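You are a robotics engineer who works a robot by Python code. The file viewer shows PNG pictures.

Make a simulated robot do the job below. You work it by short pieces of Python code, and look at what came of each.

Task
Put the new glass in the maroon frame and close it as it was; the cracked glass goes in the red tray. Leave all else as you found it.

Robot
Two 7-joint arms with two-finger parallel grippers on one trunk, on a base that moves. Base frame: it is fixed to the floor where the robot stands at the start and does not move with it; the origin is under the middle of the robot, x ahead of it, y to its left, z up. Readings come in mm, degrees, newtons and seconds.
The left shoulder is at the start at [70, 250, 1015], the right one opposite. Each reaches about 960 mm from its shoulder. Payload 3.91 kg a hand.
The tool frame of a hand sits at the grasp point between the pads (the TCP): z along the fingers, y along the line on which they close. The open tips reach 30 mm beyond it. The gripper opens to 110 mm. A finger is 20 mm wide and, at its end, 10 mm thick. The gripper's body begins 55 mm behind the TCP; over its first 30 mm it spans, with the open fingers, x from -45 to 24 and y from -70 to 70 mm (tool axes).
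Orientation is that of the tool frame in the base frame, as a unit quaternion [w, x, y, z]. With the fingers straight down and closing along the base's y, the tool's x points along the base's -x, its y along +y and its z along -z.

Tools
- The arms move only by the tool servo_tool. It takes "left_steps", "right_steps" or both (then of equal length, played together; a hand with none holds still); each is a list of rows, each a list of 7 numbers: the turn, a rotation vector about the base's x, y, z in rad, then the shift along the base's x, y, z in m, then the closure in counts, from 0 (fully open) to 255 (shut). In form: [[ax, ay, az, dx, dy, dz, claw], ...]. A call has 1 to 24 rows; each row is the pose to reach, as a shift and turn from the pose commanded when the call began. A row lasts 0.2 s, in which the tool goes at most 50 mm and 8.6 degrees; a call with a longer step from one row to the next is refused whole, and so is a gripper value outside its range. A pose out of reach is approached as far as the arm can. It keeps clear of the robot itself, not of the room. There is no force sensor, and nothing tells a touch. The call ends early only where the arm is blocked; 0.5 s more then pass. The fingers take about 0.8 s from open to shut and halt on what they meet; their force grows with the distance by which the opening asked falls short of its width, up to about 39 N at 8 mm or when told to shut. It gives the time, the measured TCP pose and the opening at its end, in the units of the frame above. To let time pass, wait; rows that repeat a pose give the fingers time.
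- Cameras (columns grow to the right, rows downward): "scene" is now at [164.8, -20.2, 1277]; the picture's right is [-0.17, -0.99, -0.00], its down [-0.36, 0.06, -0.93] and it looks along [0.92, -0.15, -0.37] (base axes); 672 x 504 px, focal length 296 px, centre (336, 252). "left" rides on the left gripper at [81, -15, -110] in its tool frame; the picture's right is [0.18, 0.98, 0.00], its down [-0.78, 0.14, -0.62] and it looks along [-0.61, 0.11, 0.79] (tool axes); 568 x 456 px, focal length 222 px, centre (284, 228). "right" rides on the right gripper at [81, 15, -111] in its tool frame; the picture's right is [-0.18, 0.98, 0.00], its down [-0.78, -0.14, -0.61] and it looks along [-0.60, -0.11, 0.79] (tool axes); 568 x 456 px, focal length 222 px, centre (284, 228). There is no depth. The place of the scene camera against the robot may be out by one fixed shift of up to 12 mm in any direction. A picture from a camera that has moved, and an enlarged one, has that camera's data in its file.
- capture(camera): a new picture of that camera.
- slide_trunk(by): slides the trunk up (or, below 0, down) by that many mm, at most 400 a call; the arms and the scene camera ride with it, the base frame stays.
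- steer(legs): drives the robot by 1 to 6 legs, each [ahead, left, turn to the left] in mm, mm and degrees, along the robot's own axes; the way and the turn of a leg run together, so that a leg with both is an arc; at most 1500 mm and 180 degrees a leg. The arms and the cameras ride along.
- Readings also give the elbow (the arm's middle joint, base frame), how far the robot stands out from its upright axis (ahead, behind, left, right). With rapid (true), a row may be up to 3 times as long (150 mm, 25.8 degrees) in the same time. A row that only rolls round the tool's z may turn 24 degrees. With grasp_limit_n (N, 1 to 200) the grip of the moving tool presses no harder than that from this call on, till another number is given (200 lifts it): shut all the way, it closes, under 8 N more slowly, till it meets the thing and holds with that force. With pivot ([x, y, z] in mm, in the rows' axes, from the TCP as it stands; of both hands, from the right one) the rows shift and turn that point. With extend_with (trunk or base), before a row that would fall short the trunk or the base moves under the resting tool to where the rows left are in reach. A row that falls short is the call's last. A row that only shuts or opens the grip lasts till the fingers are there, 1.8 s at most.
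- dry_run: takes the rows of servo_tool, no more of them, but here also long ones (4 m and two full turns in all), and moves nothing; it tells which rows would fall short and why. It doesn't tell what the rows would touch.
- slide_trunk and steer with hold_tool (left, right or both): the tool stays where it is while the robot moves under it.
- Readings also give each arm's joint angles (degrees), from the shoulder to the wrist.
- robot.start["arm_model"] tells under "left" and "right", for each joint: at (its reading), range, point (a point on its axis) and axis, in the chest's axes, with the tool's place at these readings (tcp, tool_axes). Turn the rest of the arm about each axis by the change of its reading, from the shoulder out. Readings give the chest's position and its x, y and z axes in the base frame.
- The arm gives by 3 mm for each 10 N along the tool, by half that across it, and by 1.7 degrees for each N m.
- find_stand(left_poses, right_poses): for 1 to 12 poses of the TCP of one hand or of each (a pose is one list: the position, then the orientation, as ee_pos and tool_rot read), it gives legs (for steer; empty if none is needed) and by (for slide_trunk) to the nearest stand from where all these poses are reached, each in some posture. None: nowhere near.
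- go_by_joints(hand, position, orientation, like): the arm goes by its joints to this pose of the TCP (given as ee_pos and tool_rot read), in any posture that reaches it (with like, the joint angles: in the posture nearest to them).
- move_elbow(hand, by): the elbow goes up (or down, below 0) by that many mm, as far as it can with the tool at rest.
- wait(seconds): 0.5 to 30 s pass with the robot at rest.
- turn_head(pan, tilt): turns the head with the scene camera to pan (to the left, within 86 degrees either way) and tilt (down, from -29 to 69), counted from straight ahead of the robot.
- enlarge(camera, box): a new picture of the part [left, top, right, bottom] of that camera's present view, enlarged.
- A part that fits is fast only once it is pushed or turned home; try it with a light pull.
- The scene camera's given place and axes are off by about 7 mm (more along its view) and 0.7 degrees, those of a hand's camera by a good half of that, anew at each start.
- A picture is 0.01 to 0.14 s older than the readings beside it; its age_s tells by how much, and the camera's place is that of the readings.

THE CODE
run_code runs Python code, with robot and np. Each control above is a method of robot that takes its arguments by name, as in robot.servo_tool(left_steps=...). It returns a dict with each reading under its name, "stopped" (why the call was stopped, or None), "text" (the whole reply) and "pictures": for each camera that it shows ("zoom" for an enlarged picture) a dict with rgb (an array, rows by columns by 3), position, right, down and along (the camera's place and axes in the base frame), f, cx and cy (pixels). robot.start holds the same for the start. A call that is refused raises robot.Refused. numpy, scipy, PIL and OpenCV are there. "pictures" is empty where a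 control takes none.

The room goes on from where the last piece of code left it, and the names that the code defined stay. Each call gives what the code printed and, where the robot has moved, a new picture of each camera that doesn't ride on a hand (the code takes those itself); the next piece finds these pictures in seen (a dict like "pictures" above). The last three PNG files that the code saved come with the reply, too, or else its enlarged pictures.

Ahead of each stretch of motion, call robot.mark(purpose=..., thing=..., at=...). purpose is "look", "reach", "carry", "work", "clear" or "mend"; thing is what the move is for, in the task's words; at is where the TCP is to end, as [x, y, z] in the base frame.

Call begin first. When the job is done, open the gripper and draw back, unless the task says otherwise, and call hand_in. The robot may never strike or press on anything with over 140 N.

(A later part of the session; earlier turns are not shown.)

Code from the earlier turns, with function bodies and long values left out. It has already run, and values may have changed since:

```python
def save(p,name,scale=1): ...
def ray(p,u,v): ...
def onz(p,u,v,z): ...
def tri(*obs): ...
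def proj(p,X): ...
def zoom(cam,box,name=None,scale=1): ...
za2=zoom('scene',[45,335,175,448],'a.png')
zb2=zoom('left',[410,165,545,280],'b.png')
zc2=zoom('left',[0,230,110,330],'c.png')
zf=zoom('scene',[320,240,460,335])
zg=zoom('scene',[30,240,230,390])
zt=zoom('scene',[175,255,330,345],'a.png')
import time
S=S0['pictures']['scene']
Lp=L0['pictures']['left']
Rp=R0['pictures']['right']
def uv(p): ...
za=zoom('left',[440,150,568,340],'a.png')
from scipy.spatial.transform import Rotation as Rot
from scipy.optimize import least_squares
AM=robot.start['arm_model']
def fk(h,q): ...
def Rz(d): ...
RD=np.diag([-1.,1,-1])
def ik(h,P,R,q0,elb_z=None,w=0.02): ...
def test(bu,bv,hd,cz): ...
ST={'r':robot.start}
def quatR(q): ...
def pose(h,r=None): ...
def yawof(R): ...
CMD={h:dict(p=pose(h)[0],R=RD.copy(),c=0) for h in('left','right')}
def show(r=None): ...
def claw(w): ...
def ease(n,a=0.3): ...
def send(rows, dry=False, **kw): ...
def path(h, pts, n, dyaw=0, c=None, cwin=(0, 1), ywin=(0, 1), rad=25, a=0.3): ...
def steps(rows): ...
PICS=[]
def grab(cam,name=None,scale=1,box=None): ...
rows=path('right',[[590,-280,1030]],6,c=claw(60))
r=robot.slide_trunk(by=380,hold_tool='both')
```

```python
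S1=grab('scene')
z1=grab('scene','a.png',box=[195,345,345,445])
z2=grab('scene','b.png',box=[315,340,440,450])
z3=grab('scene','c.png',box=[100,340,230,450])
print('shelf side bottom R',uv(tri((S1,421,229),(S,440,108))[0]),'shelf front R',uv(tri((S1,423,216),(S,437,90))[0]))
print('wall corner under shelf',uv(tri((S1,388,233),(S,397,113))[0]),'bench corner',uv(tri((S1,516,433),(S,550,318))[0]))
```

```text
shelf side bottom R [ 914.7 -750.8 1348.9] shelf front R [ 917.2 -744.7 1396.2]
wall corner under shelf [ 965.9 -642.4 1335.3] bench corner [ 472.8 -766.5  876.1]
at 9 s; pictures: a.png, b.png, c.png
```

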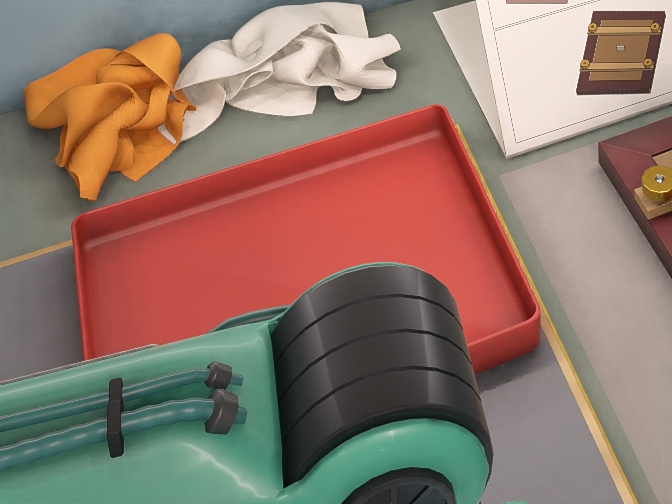

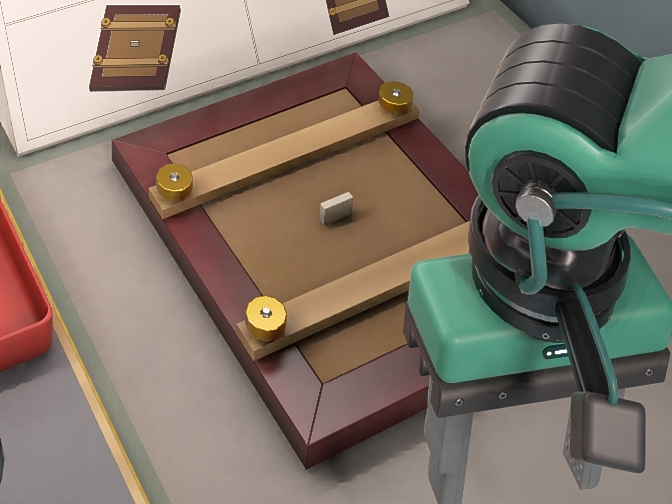

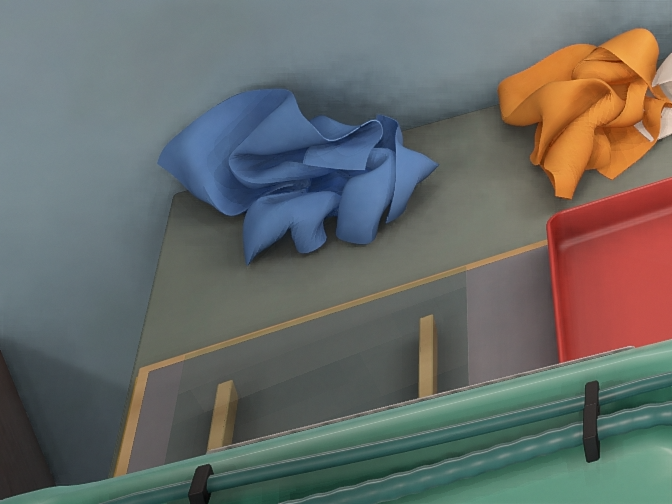

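```python
for n,a,b in [('nut NL',(266,312),(228,271)),('nut FL',(175,177),(114,176)),('nut FR',(396,92),(380,120)),('NL top',(308,445),(282,391)),('NL bot',(308,468),(283,427)),('FL top',(112,142),(37,170)),('FR top',(356,52),(330,109)),('in NL',(323,383),(300,345)),('in FR',(346,88),(320,134))]:
    x,e=tri((z2,*a),(zf,*b));print(n,x,uv(x),e)
x,e=tri((z1,72,216),(zt,63,156));print('tray FL',x,uv(x),e)
zz=x[2]
for n,a in [('FR',(443,102)),('NR',(543,316))]: print('tray',n,uv(onz(z1,*a,zz)))
print('tray NL',uv(onz(zt,65,338,zz)))
x,e=tri((z3,466,270),(zg,464,159));print('glass FR',x,uv(x),e)
print('glass FL',uv(onz(z3,183,360,x[2])),'NL',uv(onz(zg,106,389,x[2])),'NR',uv(onz(zg,444,313,x[2])))
x,e=tri((z3,420,317),(zg,420,186));print('strip',x,uv(x),e)
def test2(bu,bv,hd,cz,L):
    print('stand',bu,bv,hd,cz)
    for n,h,P,yaw,ez in L:
        Pc=Rz(-hd)@(np.array(P)-[bu,bv,cz]);R=Rz(yaw-hd)@RD
        q0=np.array(AM[h]['at']);q0[6]=0
        q,e,pts=ik(h,Pc,R,q0,elb_z=ez-cz)
        print(' ',n,round(e,1),q.round(),'elbow',(Rz(hd)@pts[3]+[bu,bv,cz]).round())
LL=[('frameL','left',(760,-384,915),-90,1105),('frameR','right',(760,-622,915),90,1105),('nutNR','right',(700,-595,945),0,1135),('nutFR','right',(820,-595,945),0,1135),('nutNL','left',(700,-410,945),0,1135),('nutFL','left',(820,-410,945),0,1135),('dropR','right',(540,-650,905),0,1095),('pre','right',(700,-595,1030),0,1150)]
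test2(190,-80,-20,1393,LL)
test2(190,-140,-20,1393,LL)
```

```text
nut NL [ 766.8 -197.5  927.2] [ 686.7 -394.3  927.2] [0.4, 0.4]
nut FL [ 884.2 -162.2  927.1] [ 809.2 -391.5  927.1] [0.6, 0.6]
nut FR [ 941.4 -343.3  924.5] [ 816.2 -581.3  924.5] [0.4, 0.4]
NL top [ 694.4 -204.6  904.1] [ 615.  -381.8  904.1] [0.1, 0.1]
NL bot [ 694.5 -205.8  884.3] [ 614.7 -383.1  884.3] [0.4, 0.4]
FL top [ 948.4 -126.8  903.8] [ 880.6 -374.4  903.8] [0.6, 0.6]
FR top [1014.2 -336.8  902.3] [ 888.1 -594.4  902.3] [0.7, 0.7]
in NL [ 731.9 -225.   903.2] [ 645.7 -411.5  903.2] [0.3, 0.3]
in FR [ 976.  -316.7  901.9] [ 856.6 -564.8  901.9] [1.0, 1.0]
tray FL [923.4 246.3 923.1] [955.6  -8.2 923.1] [0.7, 0.7]
tray FR [ 953.4 -274.7  923.1]
tray NR [ 742.2 -274.6  923.1]
tray NL [745.2  -8.5 923.1]
glass FR [893.3 291.4 914.8] [938.7  43.3 914.8] [1.1, 1.1]
glass FL [939.1 202.3 914.8] NL [735.4 198.4 914.8] NR [732.9  42.6 914.8]
strip [865.  312.7 909.7] [917.   71.5 909.7] [0.9, 0.9]
stand 190 -80 -20 1393
  frameL 0.1 [ 41. -21. -23.  45.   0. -90. -39.] elbow [ 527.  -97. 1125.]
  frameR 0.0 [  43.   11.  -12.   48. -164.   90.   72.] elbow [ 411. -500. 1121.]
  nutNR 0.2 [  48.   35.  -56.   72. -123.   85. -172.] elbow [ 333. -629. 1177.]
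  nutFR 16.7 [  73.   22. -101.   46.  -92.   66. -172.] elbow [ 461. -585. 1283.]
  nutNL 0.0 [ 46. -12. -56.  55.  31. -93.  72.] elbow [ 574.  -62. 1135.]
  nutFL 1.6 [ 61. -23. -32.  15.  18. -77.  51.] elbow [ 589. -135. 1233.]
  dropR 0.4 [  30.   55.  -51.   90. -121.   76. -172.] elbow [ 184. -682. 1192.]
  pre 0.1 [  47.   35.  -45.   80. -126.   98. -172.] elbow [ 333. -630. 1178.]
stand 190 -140 -20 1393
  frameL 0.0 [ 42.  -4. -48.  60.  28. -93. -27.] elbow [ 583.  -59. 1105.]
  frameR 0.0 [  40.   11.  -20.   57. -159.   93.   80.] elbow [ 396. -553. 1105.]
  nutNR 0.0 [  41.   29.  -47.   78. -133.   92. -169.] elbow [ 334. -652. 1135.]
  nutFR 1.9 [  68.   18.  -88.   45. -101.   72. -172.] elbow [ 468. -620. 1253.]
  nutNL 0.0 [ 48.   0. -67.  69.  44. -92.  79.] elbow [ 619.  -48. 1135.]
  nutFL 0.0 [ 45. -18. -18.  44.   1. -92.  45.] elbow [ 560. -146. 1142.]
  dropR 0.1 [  17.   44.  -33.   97. -134.   89. -172.] elbow [ 172. -687. 1118.]
  pre 0.0 [  44.   30.  -42.   85. -131.  103. -167.] elbow [ 342. -661. 1150.]
at 9 s; pictures: none, as the robot has not moved
```

```python
robot.mark(purpose='reach',thing='nuts of the maroon frame',at=[590,-280,1030])
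r=robot.move_elbow(hand='right',by=-235);ST['r']=r;show();print(r['stands out'],r['right_elbow'])
e=np.array(r['right_elbow']);print('elbow after drive',uv(Rz(-2.8)@e+[224,-62,0]))
```

```text
t 10.6 stopped None base [1.9, -0.9, 0.2] chest z 1394.4
  left [ 499.8   12.  1032.7] err [ 0.   1.  -1.2] rot err [0.11, 0.11, 0.0] yaw 0.0 w 110.1 q [66, 21, -88, 102, 67, -88, 81] elb uv [ 508.  251. 1244.]
  right [ 588.9 -277.2 1030. ] err [-1.1  2.8  0. ] rot err [0.11, 0.0, -0.11] yaw -0.1 w 60.2 q [33, 31, -30, 96, -136, 109, -149] elb uv [ 145. -506. 1112.]
[644.0, 290.0, 437.0, 535.0] [274.6, -449.1, 1111.8]
elbow after drive [ 319.8 -631.8 1111.8]
at 11 s; pictures: scene
```

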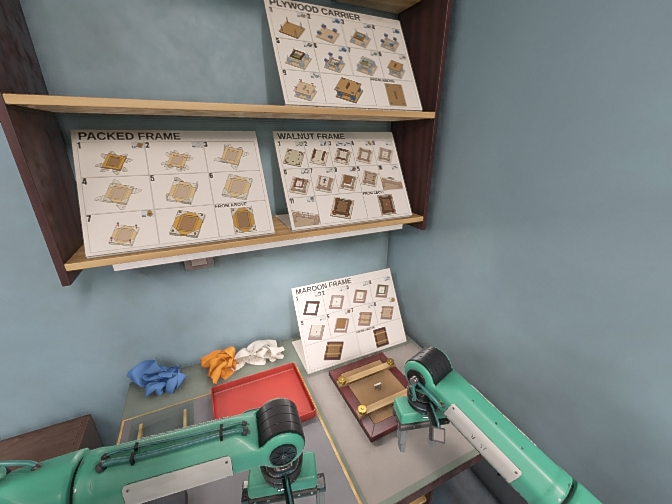

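```python
for c in ('left','right'): grab(c)
robot.mark(purpose='reach',thing='nuts of the maroon frame',at=[790,-361,1030])
r=robot.steer(legs=[[217,-48,-3]]);ST['r']=r
def resync(hs=('left','right')):
    for h in hs:
        p,R=pose(h);CMD[h]['p']=p;CMD[h]['R']=Rz(yawof(R))@RD
resync();show();print(r['stands out'])
robot.mark(purpose='look',thing='maroon frame',at=list(CMD['right']['p']))
r=robot.turn_head(pan=-5,tilt=56);ST['r']=r;show()
S2=grab('scene','a.png',2);grab('left','b.png',1.5);grab('right','c.png',1.5);
```

```text
t 12.6 stopped None base [219.4, -53.2, -2.9] chest z 1395.8
  left [ 717.1  -69.9 1035. ] err [0. 0. 0.] rot err [0.11, -0.0, -0.0] yaw -3.3 w 110.1 q [66, 21, -88, 102, 67, -89, 81] elb uv [ 710.  110. 1246.]
  right [ 788.3 -363.9 1032. ] err [0. 0. 0.] rot err [0.11, -0.23, 0.0] yaw -3.2 w 60.2 q [33, 31, -30, 97, -136, 109, -149] elb uv [ 312. -621. 1115.]
[641.0, 290.0, 437.0, 536.0]
t 14.0 stopped None base [219.3, -53.3, -2.9] chest z 1395.1
  left [ 718.5  -69.5 1033.6] err [ 1.4  0.4 -1.4] rot err [0.12, 0.11, 0.11] yaw -3.2 w 110.1 q [66, 21, -88, 102, 67, -88, 81] elb uv [ 710.  110. 1246.]
  right [ 792.  -365.3 1029.8] err [ 3.7 -1.4 -2.2] rot err [0.11, -0.12, 0.0] yaw -3.2 w 60.2 q [33, 31, -31, 96, -136, 109, -149] elb uv [ 315. -622. 1115.]
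at 14 s; pictures: scene, a.png, b.png, c.png
```

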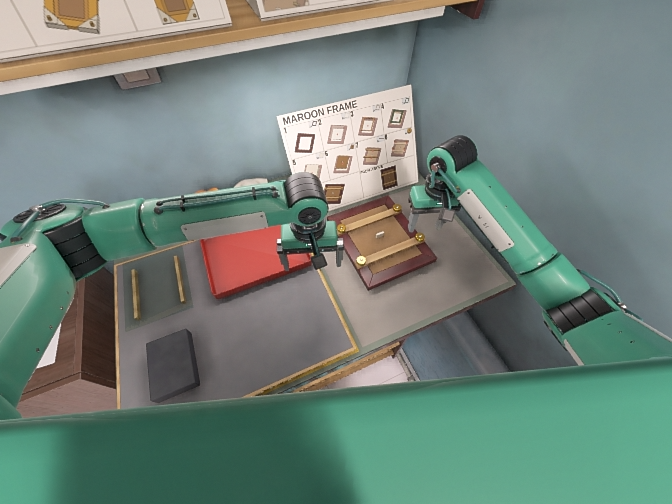

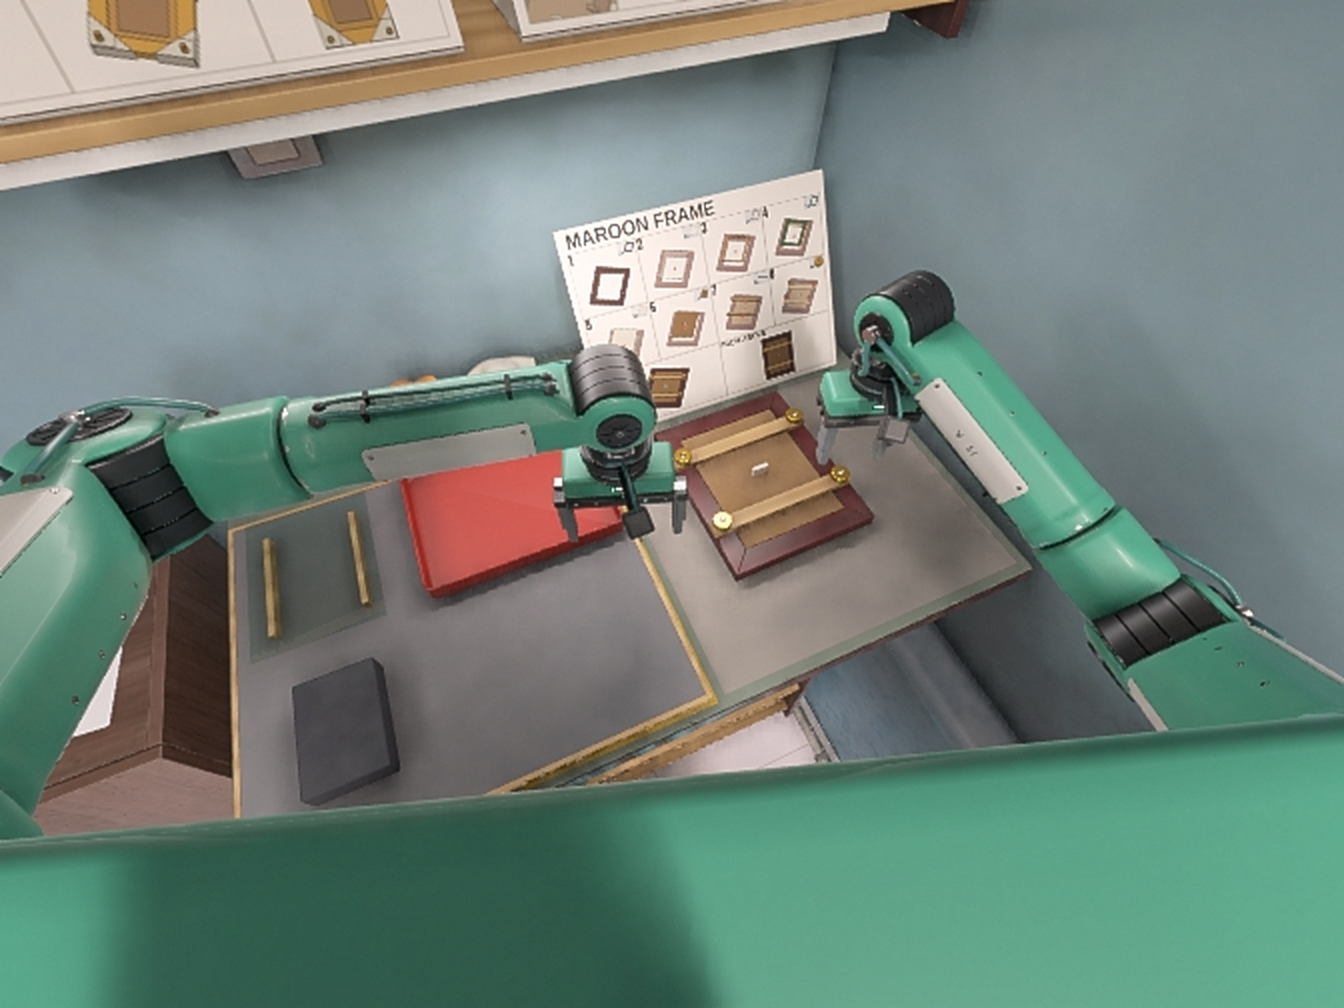

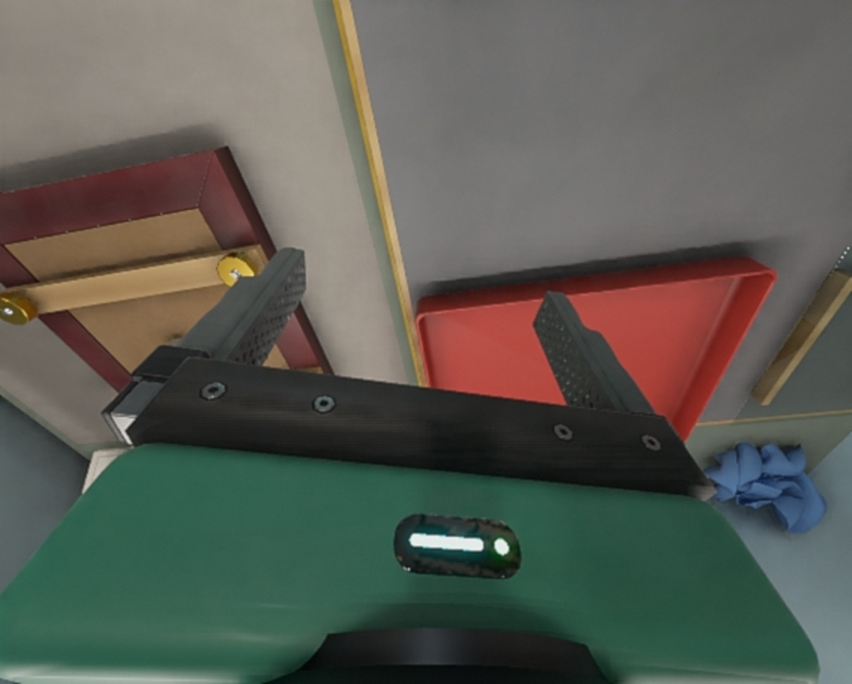

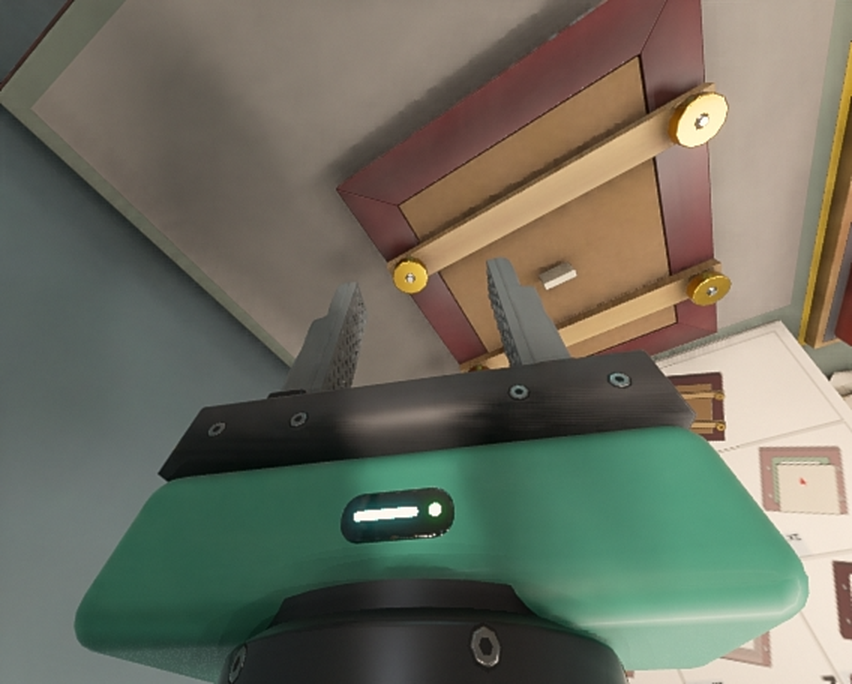

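```python
resync()
for p in PICS:
    if p['cam']!='scene':
        Rc=np.stack([p['right'],p['down'],p['along']],1)
        print(p['id'],p['cam'],(p['tR'].T@(p['position']-p['tp'])).round(2).tolist(),(p['tR'].T@Rc).T.round(4).tolist())
SZ={'scene':(672,504),'left':(568,456),'right':(568,456)}
t0=time.time();p=grab('right',box=[200,100,342,214]);print(time.time()-t0,p['f'],p['cx'],p['cy'],p['rgb'].shape, p['f']/222.2,(284-200)*4,(228-100)*4)
p=grab('scene',box=[300,180,412,264]);print(p['f'],p['cx'],p['cy'],p['rgb'].shape,(336-300)*6,(252-180)*6)
```

```text
1 left [78.72, -14.48, -109.97] [[0.1791, 0.9839, 0.0015], [-0.7753, 0.1421, -0.6155], [-0.6057, 0.109, 0.7882]]
2 right [77.7, 13.44, -111.26] [[-0.1778, 0.9841, 0.0003], [-0.7758, -0.1399, -0.6153], [-0.6054, -0.1096, 0.7883]]
7 left [78.52, -14.88, -110.87] [[0.1789, 0.9838, 0.0021], [-0.7754, 0.1424, -0.6153], [-0.6056, 0.1084, 0.7884]]
8 right [79.03, 13.26, -109.97] [[-0.1788, 0.9839, 0.0004], [-0.7765, -0.1409, -0.6143], [-0.6043, -0.1102, 0.7892]]
10 left [79.54, -14.25, -110.36] [[0.1784, 0.984, -0.0006], [-0.7759, 0.1403, -0.615], [-0.6051, 0.1102, 0.7885]]
11 right [80.89, 15.81, -110.13] [[-0.1801, 0.9837, 0.0026], [-0.7753, -0.1404, -0.6158], [-0.6053, -0.1129, 0.7879]]
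0.981874942779541 888.9 336.0 512.0 (456, 568, 3) 4.0004500450045 336 512
1778.0 216.0 432.0 (504, 672, 3) 216 432
at 14 s; pictures: 049_zoom.png, 050_zoom.png
```

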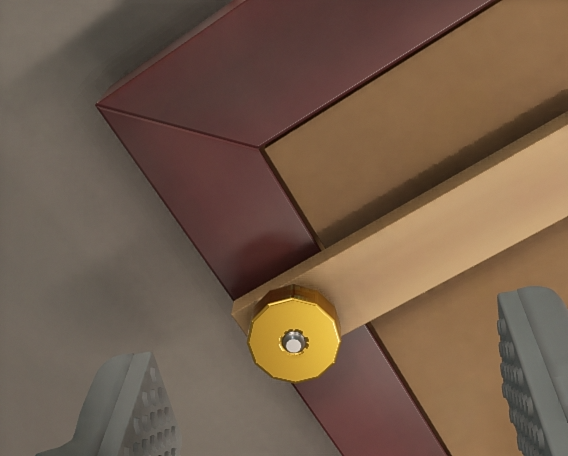

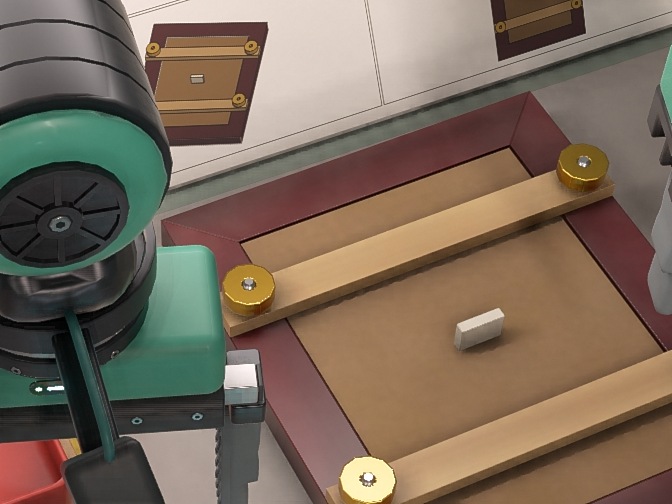

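```python
def mount(p):
    Rc=np.stack([p['right'],p['down'],p['along']],1)
    return (p['tR'].T@(p['position']-p['tp'])).round(2).tolist()
for i in (10,11): print(PICS[i]['position'],PICS[i]['along'].round(4).tolist())
for k in range(2):
    for c in('left','right'):
        p=grab(c);print(c,p['position'],p['along'].round(4).tolist(),mount(p),p['age_s'])
print(robot.capture(camera='left').keys())
for h in('left','right'):
    r=ST['r'];P,R,_=fk(h,r[h+'_joint angles']);C=np.array(r['chest axes']).T
    print(h,C@P+r['chest position'],r[h+'_ee_pos'])
```

```text
[ 638.5  -79.5 1144.1] [0.6088, 0.0778, -0.7895]
[ 711.9 -345.2 1139.8] [0.5996, -0.1451, -0.787]
left [ 638.5  -79.5 1144.1] [0.6088, 0.0778, -0.7895] [79.54, -14.25, -110.36] 0.104
right [ 711.9 -345.2 1139.8] [0.5996, -0.1451, -0.787] [80.89, 15.81, -110.13] 0.116
left [ 638.5  -79.5 1144.1] [0.6088, 0.0778, -0.7895] [79.54, -14.25, -110.36] 0.104
right [ 711.9 -345.2 1139.8] [0.5996, -0.1451, -0.787] [80.89, 15.81, -110.13] 0.116
dict_keys(['stopped', 'text', 'taken', 'pictures'])
left [ 717.2  -67.7 1035.8] [718.5, -69.5, 1033.6]
right [ 789.3 -363.5 1033.1] [792.0, -365.3, 1029.8]
at 14 s; pictures: none, as the robot has not moved
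```

```python
r=robot.wait(seconds=0.5);ST['r']=r;show()
for c in('left','right'):
    p=grab(c);print(c,p['position'],mount(p))
def hires(cam,box,k=4,name=None,scale=1):
    W,H=SZ[cam];tw,th_=W//k,H//k
    if cam!='scene' and k in(3,6): tw,th_={6:(95,76),3:(189,152)}[k]
    x0,y0,x1,y1=[int(round(b)) for b in box];x0=max(0,x0);y0=max(0,y0);x1=min(W,x1);y1=min(H,y1)
    img=np.zeros(((y1-y0)*k,(x1-x0)*k,3),np.uint8)
    import cv2
    base=grab(cam);f=base['f']*k;cx=(base['cx']-x0)*k;cy=(base['cy']-y0)*k
    for y in range(y0,y1,th_-2):
        for x in range(x0,x1,tw-2):
            xa=min(x,W-tw);ya=min(y,H-th_)
            z=robot.enlarge(camera=cam,box=[xa,ya,xa+tw,ya+th_])['pictures']['zoom']
            s=f/z['f'];M=np.array([[s,0,cx-0.5-s*(z['cx']-0.5)],[0,s,cy-0.5-s*(z['cy']-0.5)]])
            w=cv2.warpAffine(np.asarray(z['rgb']),M,img.shape[1::-1],flags=cv2.INTER_LINEAR,borderMode=cv2.BORDER_REPLICATE)
            m=cv2.warpAffine(np.full(z['rgb'].shape[:2],255,np.uint8),M,img.shape[1::-1],flags=cv2.INTER_NEAREST)>0
            img[m]=w[m]
    base.update(rgb=img,f=f,cx=cx,cy=cy)
    if name: save(base,name,scale)
    return base
HR=hires('right',[200,0,500,260],4,'a.png');HL=hires('left',[0,80,280,260],4,'b.png');HS=hires('scene',[320,185,450,300],6,'c.png')
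```

```text
t 14.6 stopped None base [219.3, -53.3, -2.9] chest z 1395.1
  left [ 718.5  -69.5 1033.6] err [0. 0. 0.] rot err [0.12, 0.11, -0.0] yaw -3.2 w 110.1 q [66, 21, -88, 102, 67, -88, 81] elb uv [ 710.  110. 1246.]
  right [ 792.  -365.2 1029.9] err [0.  0.1 0.1] rot err [0.11, -0.12, 0.0] yaw -3.2 w 60.2 q [33, 31, -31, 96, -136, 109, -149] elb uv [ 315. -622. 1115.]
left [ 638.4  -79.4 1144.2] [79.65, -14.15, -110.46]
right [ 711.8 -345.2 1139.8] [80.98, 15.71, -110.03]
at 15 s; pictures: scene, a.png, b.png, c.png
```

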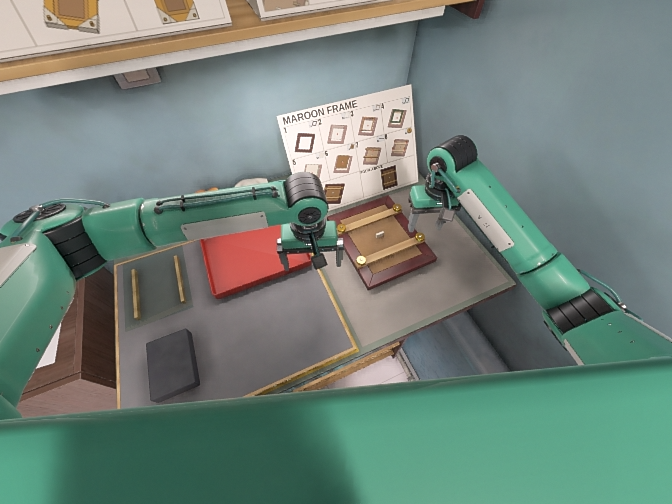

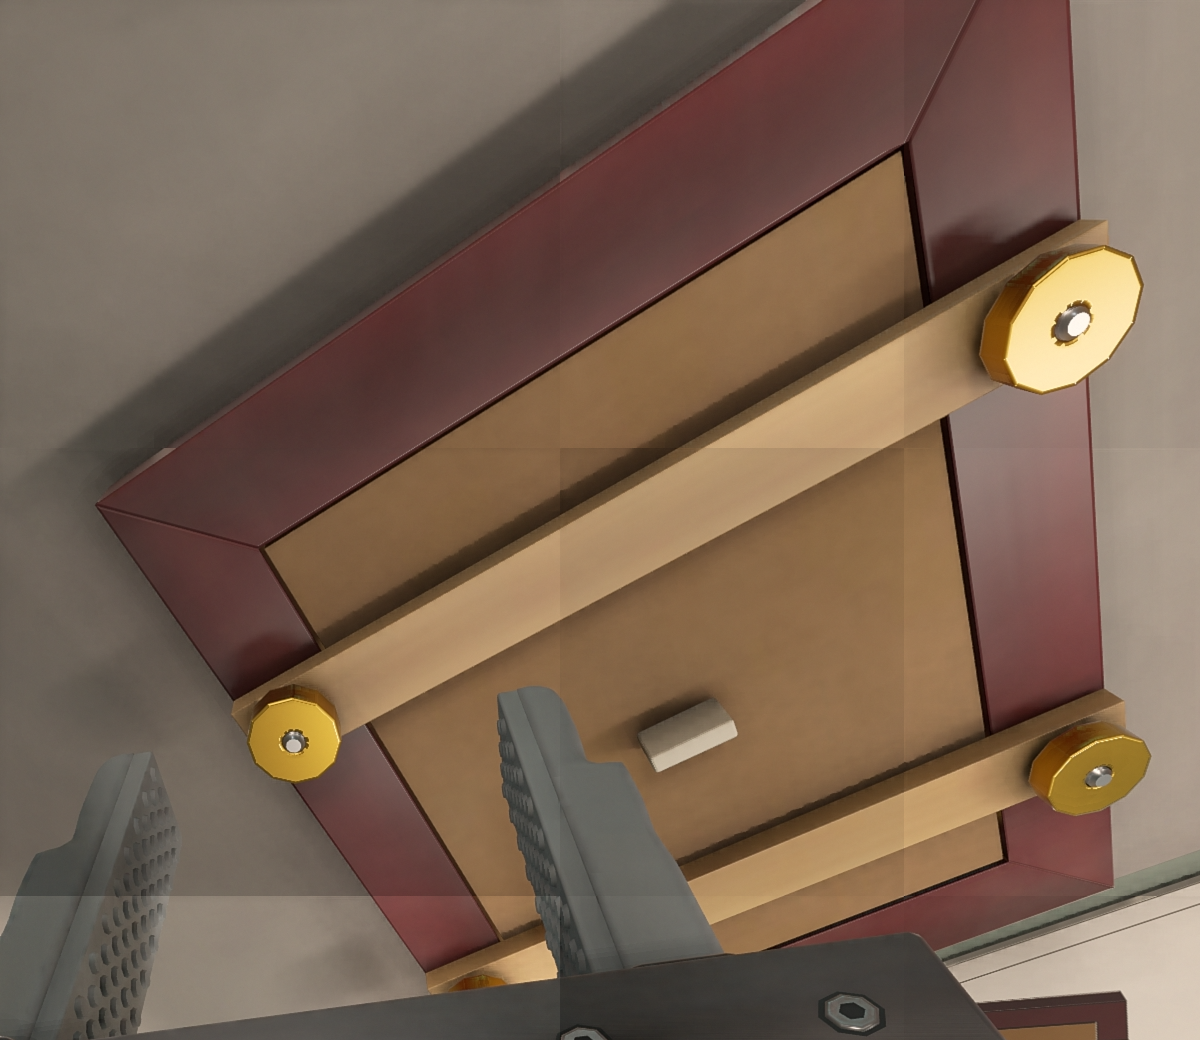

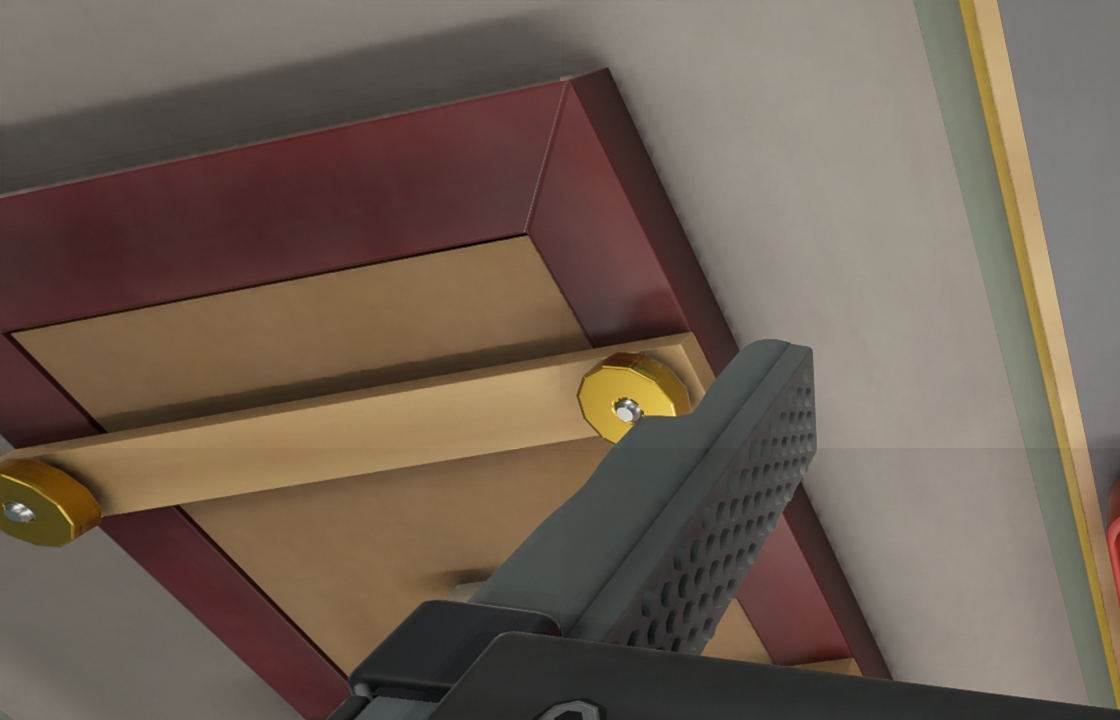

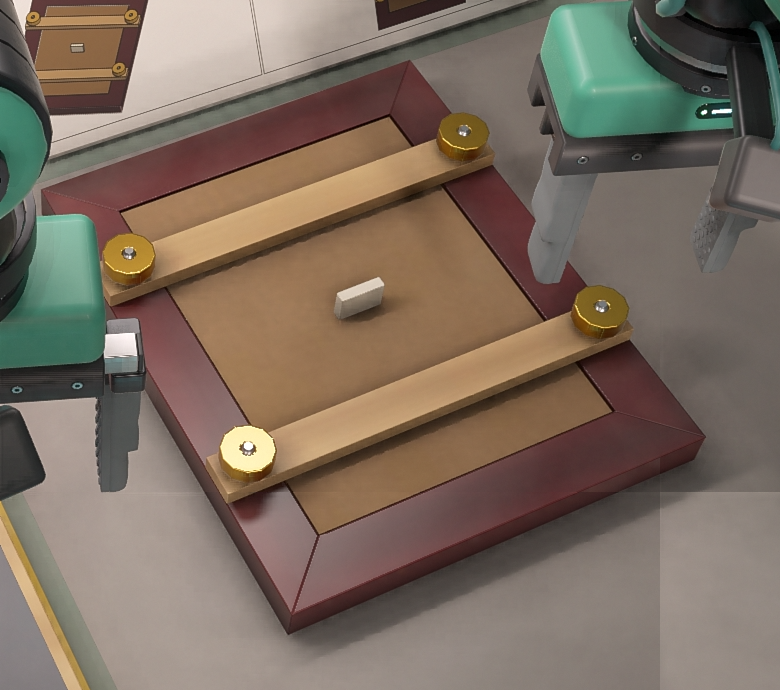

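```python
def camR(p):
    R=np.stack([p['right'],p['down'],p['along']],1);U,_,V=np.linalg.svd(R);return U@V
for p,c,g in [(za,'scene',0)]: pass
def tag(p,cam,grp,tp=None):
    p['cam']=cam;p['grp']=grp
    return p
# earlier enlarged views, with the data needed (za,zb,zc were overwritten, so rebuild from intrinsics)
def fake(p,cam,grp,box,W,H):
    k=W/(box[2]-box[0]);q=dict(p);q.update(f=p['f']*k,cx=(p['cx']-box[0])*k,cy=(p['cy']-box[1])*k,cam=cam,grp=grp);return q
A0=fake(S,'scene','s0',[320,335,432,419],672,504);B0=fake(Lp,'left','l0',[100,120,195,196],568,456);C0=fake(Rp,'right','r0',[400,140,495,216],568,456)
tag(zf,'scene','s0');tag(zc2,'left','l0');tag(za2,'scene','s0');tag(zb2,'left','l0');tag(z2,'scene','s1');tag(HS,'scene','s2');tag(HL,'left','l2');tag(HR,'right','r2')
OBS=[]
def add(p,**k):
    for n,(u,v) in k.items(): OBS.append((p,n,u,v))
add(A0,grey=(282,221),tape=(333,266),paper=(356,242));add(B0,grey=(275,242),tape=(224,170),paper=(184,200));add(C0,grey=(350,274),tape=(257,226),paper=(201,267))
add(zf,oNL=(282,391),bNL=(283,427),oNR=(633,286),oFL=(37,170),oFR=(330,109),iNL=(300,345),iNR=(548,274),iFR=(320,134),sNL=(228,270),sFL=(114,175),sFR=(380,119),sNR=(519,197))
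add(zc2,iNR=(75,191),sNR=(71,319))
add(z2,sNL=(266,312),sFL=(175,176),sFR=(396,92),oNL=(308,445),bNL=(308,468),oFL=(112,142),oFR=(356,52),iNL=(323,383),iFR=(346,88))
add(HR,oNR=(98,505),iNR=(261,547),iNL=(907,143),oFL=(1112,886),iFL=(1008,861),sNR=(293,744),sNL=(1078,322),sFL=(1102,777))
add(HL,oNL=(568,81),bNL=(609,68),iNL=(527,233),iNR=(7,333),sNL=(624,412),sNR=(14,512))
add(HS,oNL=(289,611),bNL=(289,634),oNR=(705,436),oFR=(410,60),oFL=(42,188),iNL=(318,536),iNR=(613,411),iFR=(390,115),iFL=(121,210),sNL=(248,446),sNR=(601,305),sFR=(464,130),sFL=(129,253))
CAL={c:np.zeros(6) for c in SZ}
def cal(p,d=None,e=None):
    d=CAL[p['cam']] if d is None else d
    if e is not None: d=d+e
    R=camR(p);q=dict(p);q['position']=np.array(p['position'])+R@d[:3];R=R@Rot.from_rotvec(np.radians(d[3:])).as_matrix()
    q['right'],q['down'],q['along']=R.T;return q
def frame_pts(g):
    cx,cy,zt,yaw,Lo,Wo,Li,Wi,su,sv,sz,H=g
    o={}
    for n,(a,b) in dict(NL=(-1,1),NR=(-1,-1),FL=(1,1),FR=(1,-1)).items():
        for k,(x,y,z) in dict(o=(Lo,Wo,0),b=(Lo,Wo,-H),i=(Li,Wi,0),s=(su,sv,sz)).items():
            o[k+n]=Rz(yaw)@[a*x,b*y,z]+[cx,cy,zt]
    return o
G=np.array([850,-270,900,17,133,108,103,78,60,93,20,20.])
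def BA():
    global G
    grps=sorted({p['grp'] for p,*_ in OBS});fr=frame_pts(G)
    free=sorted({n for _,n,_,_ in OBS if n not in fr})
    X0=[tri(*[(p,u,v) for p,m,u,v in OBS if m==n])[0] for n in free]
    x0=np.r_[G,np.concatenate([CAL[c] for c in SZ]),np.zeros(6*len(grps)),np.ravel(X0)]
    def un(x): return x[:12],dict(zip(SZ,x[12:30].reshape(3,6))),dict(zip(grps,x[30:30+6*len(grps)].reshape(-1,6))),dict(zip(free,x[30+6*len(grps):].reshape(-1,3)))
    def f(x):
        g,C,E,X=un(x);X.update(frame_pts(g));r=[];cache={}
        for p,n,u,v in OBS:
            if id(p) not in cache: cache[id(p)]=cal(p,C[p['cam']],E[p['grp']])
            r+=list((proj(cache[id(p)],X[n])-[u,v])/1.5)
        for c in SZ: r+=list(C[c]/([7,7,9,.5,.5,.5] if c=='scene' else [2.5,2.5,3,.3,.3,.3]))
        for k in grps: r+=list(E[k]/[.6,.6,.6,.08,.08,.08])
        r.append((X['paper'][2]-(g[2]-g[11]))/0.3)
        return np.array(r)
    s=least_squares(f,x0,loss='soft_l1');g,C,E,X=un(s.x);G=g;CAL.update(C)
    sd=np.sqrt(np.diag(np.linalg.inv(s.jac.T@s.jac)))
    print('rms',np.sqrt(np.mean(s.fun**2)),'G',g.round(2).tolist(),'sd',sd[:4].round(2).tolist())
    for c in SZ: print(c,C[c].round(2).tolist())
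    for k in E: print(' ',k,E[k].round(2).tolist())
    return X
X=BA();print(X);print(frame_pts(G))
```

```text
rms 0.5144403350003951 G [850.08, -273.36, 901.41, 16.88, 133.5, 108.85, 103.65, 79.04, 61.47, 94.48, 23.33, 20.35] sd [2.19, 2.04, 2.35, 0.16]
scene [2.98, 5.56, -2.51, 0.14, -0.01, -0.19]
left [-0.13, -0.21, 4.06, 0.13, -0.02, -0.24]
right [0.38, 0.98, -1.89, -0.15, 0.35, 0.0]
  l0 [0.11, -0.19, -0.09, 0.02, 0.02, -0.02]
  l2 [-0.12, 0.18, 0.2, -0.01, -0.02, 0.01]
  r0 [0.5, 0.3, -0.22, -0.02, 0.06, 0.03]
  r2 [-0.46, -0.23, 0.15, 0.01, -0.03, -0.02]
  s0 [0.07, -0.05, 0.1, 0.02, -0.01, -0.01]
  s1 [-0.08, 0.04, -0.09, -0.01, 0.01, 0.03]
  s2 [0.03, 0.04, -0.03, -0.01, 0.0, -0.03]
{'grey': array([ 545.4, -142.1,  892.5]), 'paper': array([ 545.7, -164.8,  880.9]), 'tape': array([ 537.9, -155.6,  880.9])}
{'oNL': array([ 690.7, -208. ,  901.4]), 'bNL': array([ 690.7, -208. ,  881.1]), 'iNL': array([ 727.9, -227.8,  901.4]), 'sNL': array([ 763.8, -200.8,  924.7]), 'oNR': array([ 753.9, -416.3,  901.4]), 'bNR': array([ 753.9, -416.3,  881.1]), 'iNR': array([ 773.8, -379.1,  901.4]), 'sNR': array([ 818.7, -381.6,  924.7]), 'oFL': array([ 946.2, -130.4,  901.4]), 'bFL': array([ 946.2, -130.4,  881.1]), 'iFL': array([ 926.3, -167.6,  901.4]), 'sFL': array([ 881.5, -165.1,  924.7]), 'oFR': array([1009.4, -338.7,  901.4]), 'bFR': array([1009.4, -338.7,  881.1]), 'iFR': array([ 972.2, -318.9,  901.4]), 'sFR': array([ 936.3, -345.9,  924.7])}
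at 15 s; pictures: none, as the robot has not moved
```

```python
FL_=hires('left',[160,155,410,290],6,'a.png');FR_=hires('right',[190,160,390,270],6,'b.png');FS_=hires('scene',[270,205,460,280],6,'c.png')
def toolpt(p,X): return p['tp']+p['tR']@np.array(X,float)
for p in (FL_,FR_):
    for d in (np.zeros(6),None):
        q=cal(p,d);print([proj(q,toolpt(p,[x,s*p['w']/2,30])).round() for s in(-1,1) for x in (8,-8)])
```

```text
[array([271., 112.]), array([275., 236.]), array([1199.,  264.]), array([1151.,  371.])]
[array([261., 106.]), array([266., 234.]), array([1213.,  267.]), array([1163.,  375.])]
[array([301., 214.]), array([338., 323.]), array([805., 132.]), array([815., 250.])]
[array([292., 205.]), array([329., 313.]), array([791., 123.]), array([800., 241.])]
at 15 s; pictures: a.png, b.png, c.png
```

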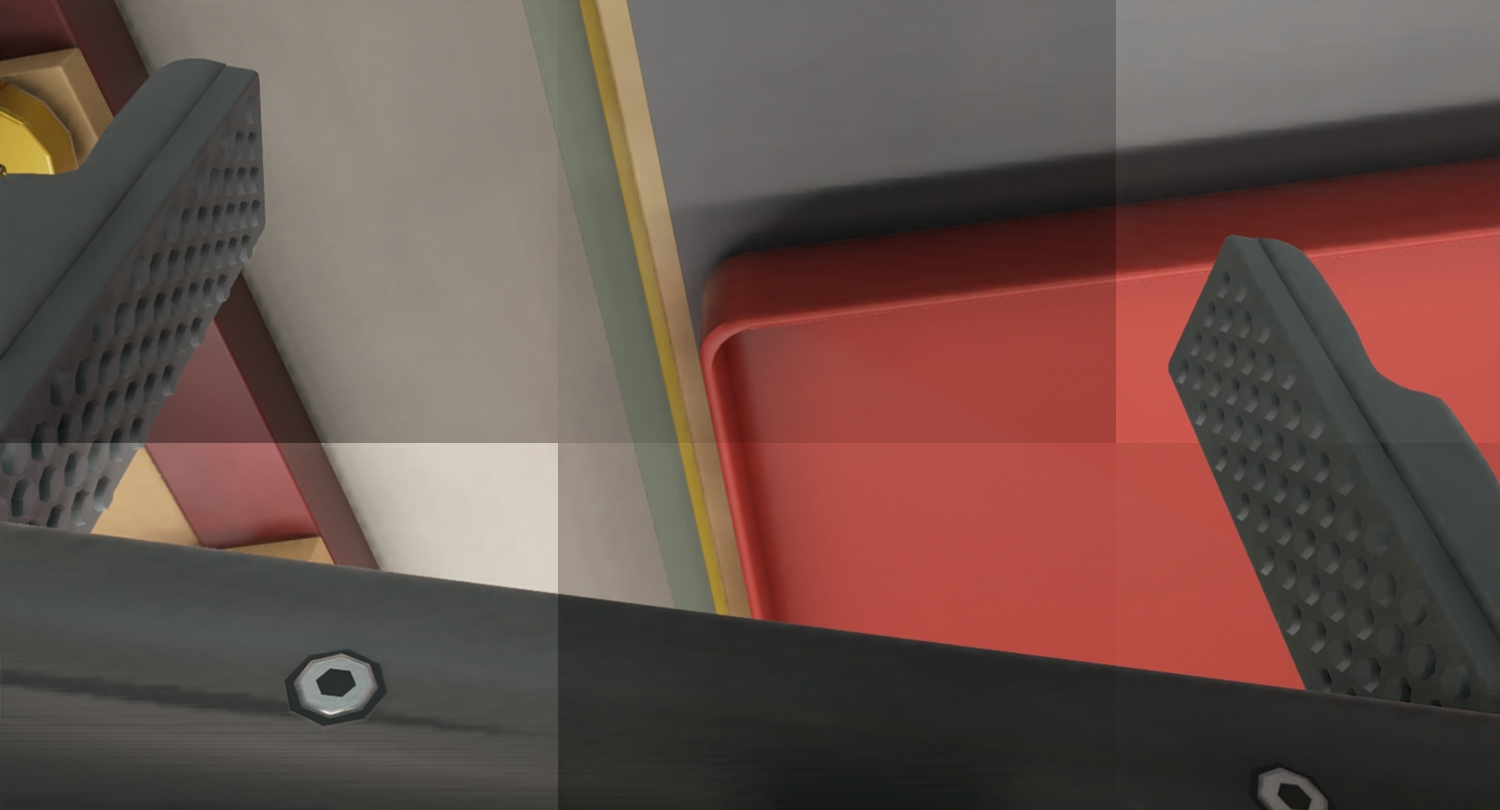

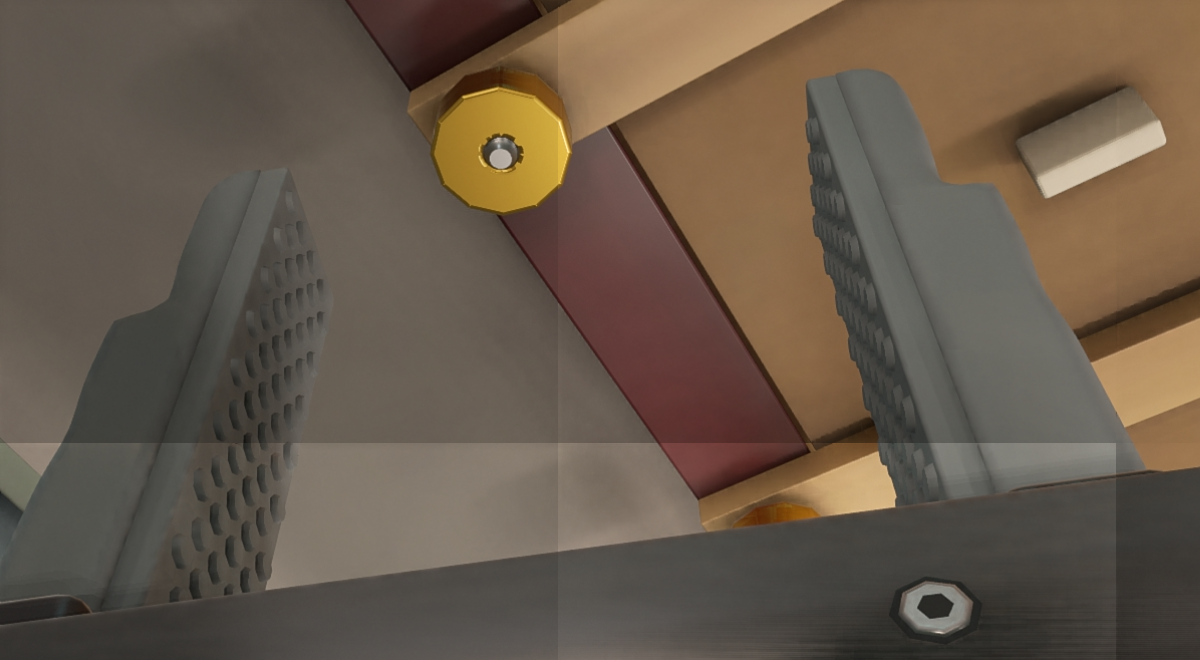

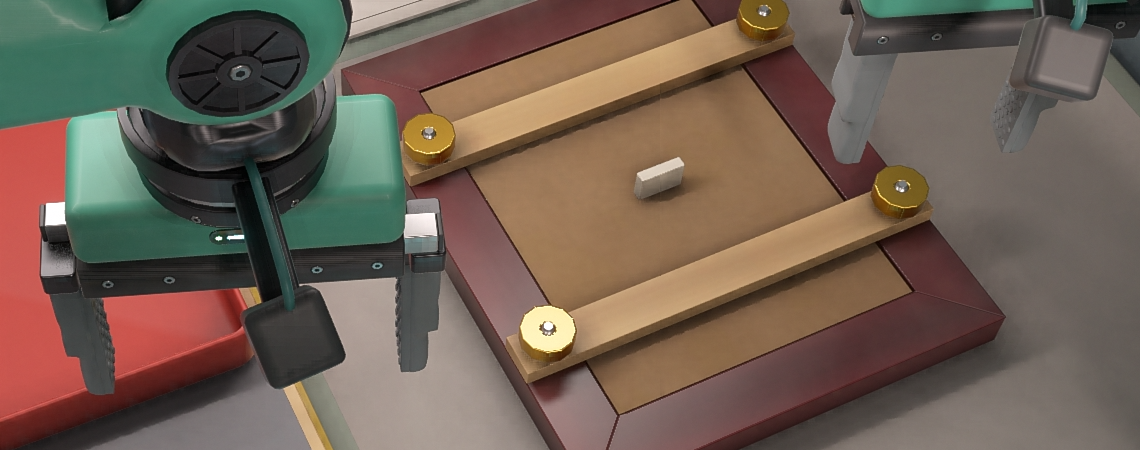

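```python
rows=path('right',[[818.5,-381.5,980]],9,dyaw=-150,c=claw(46));print(steps(rows),send({'right':rows},dry=True))
r2=np.vstack([rows,[0,0,np.radians(-225),*rows[-1,3:5],-0.057,rows[-1,6]],[0,0,np.radians(-305),*rows[-1,3:5],-0.065,rows[-1,6]]]);print(send({'right':r2},dry=True))
```

```text
(np.float64(9.3), np.float64(23.8)) every row is in reach
every row is in reach
at 15 s; pictures: scene
```

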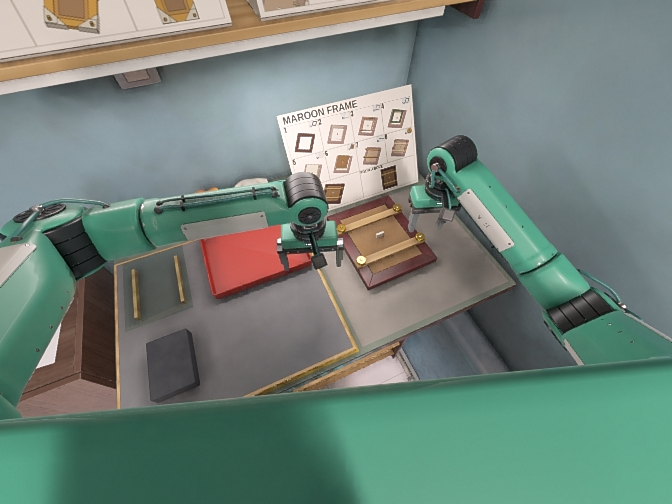

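```python
robot.mark(purpose='reach',thing='near right nut of the maroon frame',at=[818.5,-381.5,943])
rows=path('right',[[818.5,-381.5,990]],7,dyaw=-110,c=claw(46));print(steps(rows))
r=send({'right':rows},rapid=True);show();print(r['text'].split('\n')[11])
R3=hires('right',[0,0,568,290],2,'a.png');R3['grp']='r3';print(mount(R3))
```

```text
(np.float64(10.3), np.float64(22.4))
t 16.5 stopped None base [219.3, -53.3, -2.9] chest z 1395.0
  left [ 718.5  -69.5 1033.6] err [0. 0. 0.] rot err [0.12, 0.11, -0.0] yaw -3.2 w 110.1 q [66, 21, -88, 102, 67, -88, 81] elb uv [ 710.  110. 1246.]
  right [ 818.2 -381.1  990.6] err [-0.3  0.4  0.6] rot err [0.13, 0.22, -0.3] yaw -113.5 w 45.7 q [37, 34, -38, 88, -133, 100, -40] elb uv [ 319. -637. 1135.]
right joints allow a turn about the tool's z of: [230.0, -140.0]
[82.58, 14.98, -110.12]
at 17 s; pictures: scene, a.png
```

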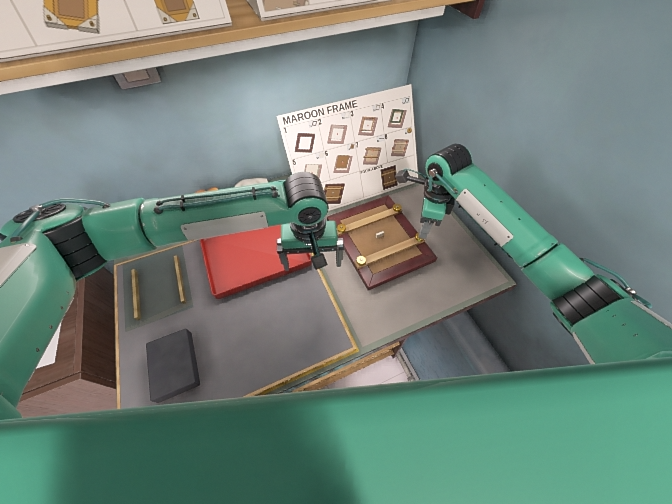

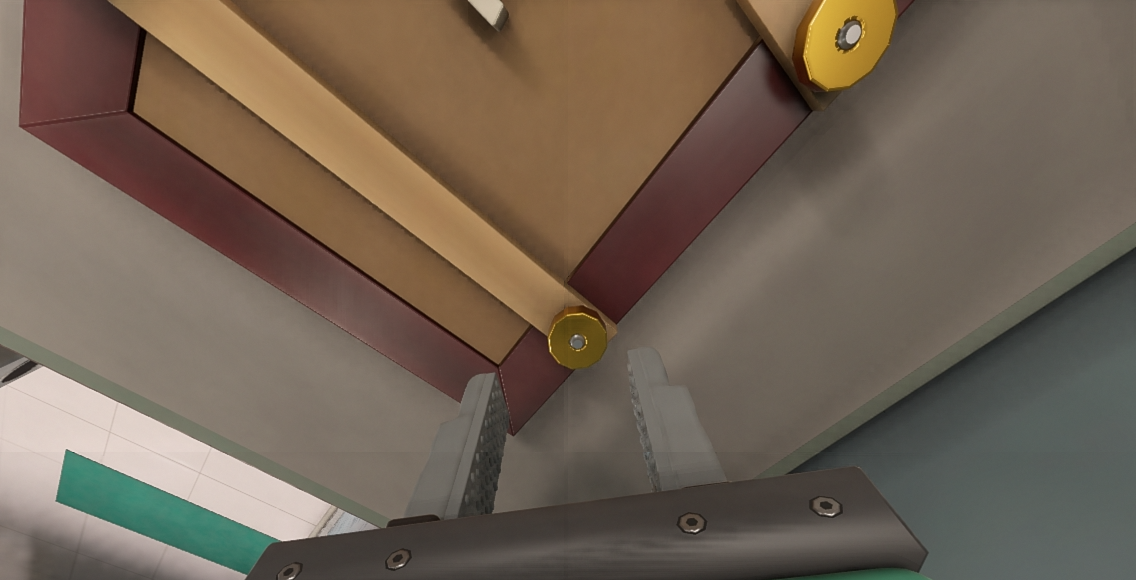

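```python
add(R3,sNR=(577/1,342),sFR=(853,33),iNR=(499,367),oNR=(513,435),iNL=(129,111),oNL=(20,126))
R3z=grab('right',box=[240,135,335,211]);R3z['grp']='r3'
rows=path('right',[[818.5,-381.5,975]],7,dyaw=-105);print(steps(rows))
r=send({'right':rows},rapid=True);show()
R4=hires('right',[0,0,568,290],2,'a.png');R4['grp']='r4';print(mount(R4))
R4z=grab('right','c.png',box=[240,150,335,226]);R4z['grp']='r4';save(R3z,'b.png')
```

```text
(np.float64(3.1), np.float64(21.4))
t 18.5 stopped None base [219.3, -53.3, -2.9] chest z 1394.6
  left [ 718.5  -69.5 1033.5] err [ 0.   0.  -0.1] rot err [0.12, 0.11, -0.0] yaw -3.2 w 110.1 q [66, 21, -88, 102, 67, -88, 81] elb uv [ 710.  110. 1246.]
  right [ 817.1 -380.7  976.3] err [-1.4  0.8  1.3] rot err [0.0, 0.36, -0.07] yaw 141.7 w 45.7 q [35, 32, -36, 86, -136, 99, 63] elb uv [ 319. -629. 1124.]
[82.16, 14.51, -110.66]
at 18 s; pictures: scene, a.png, c.png, b.png
```

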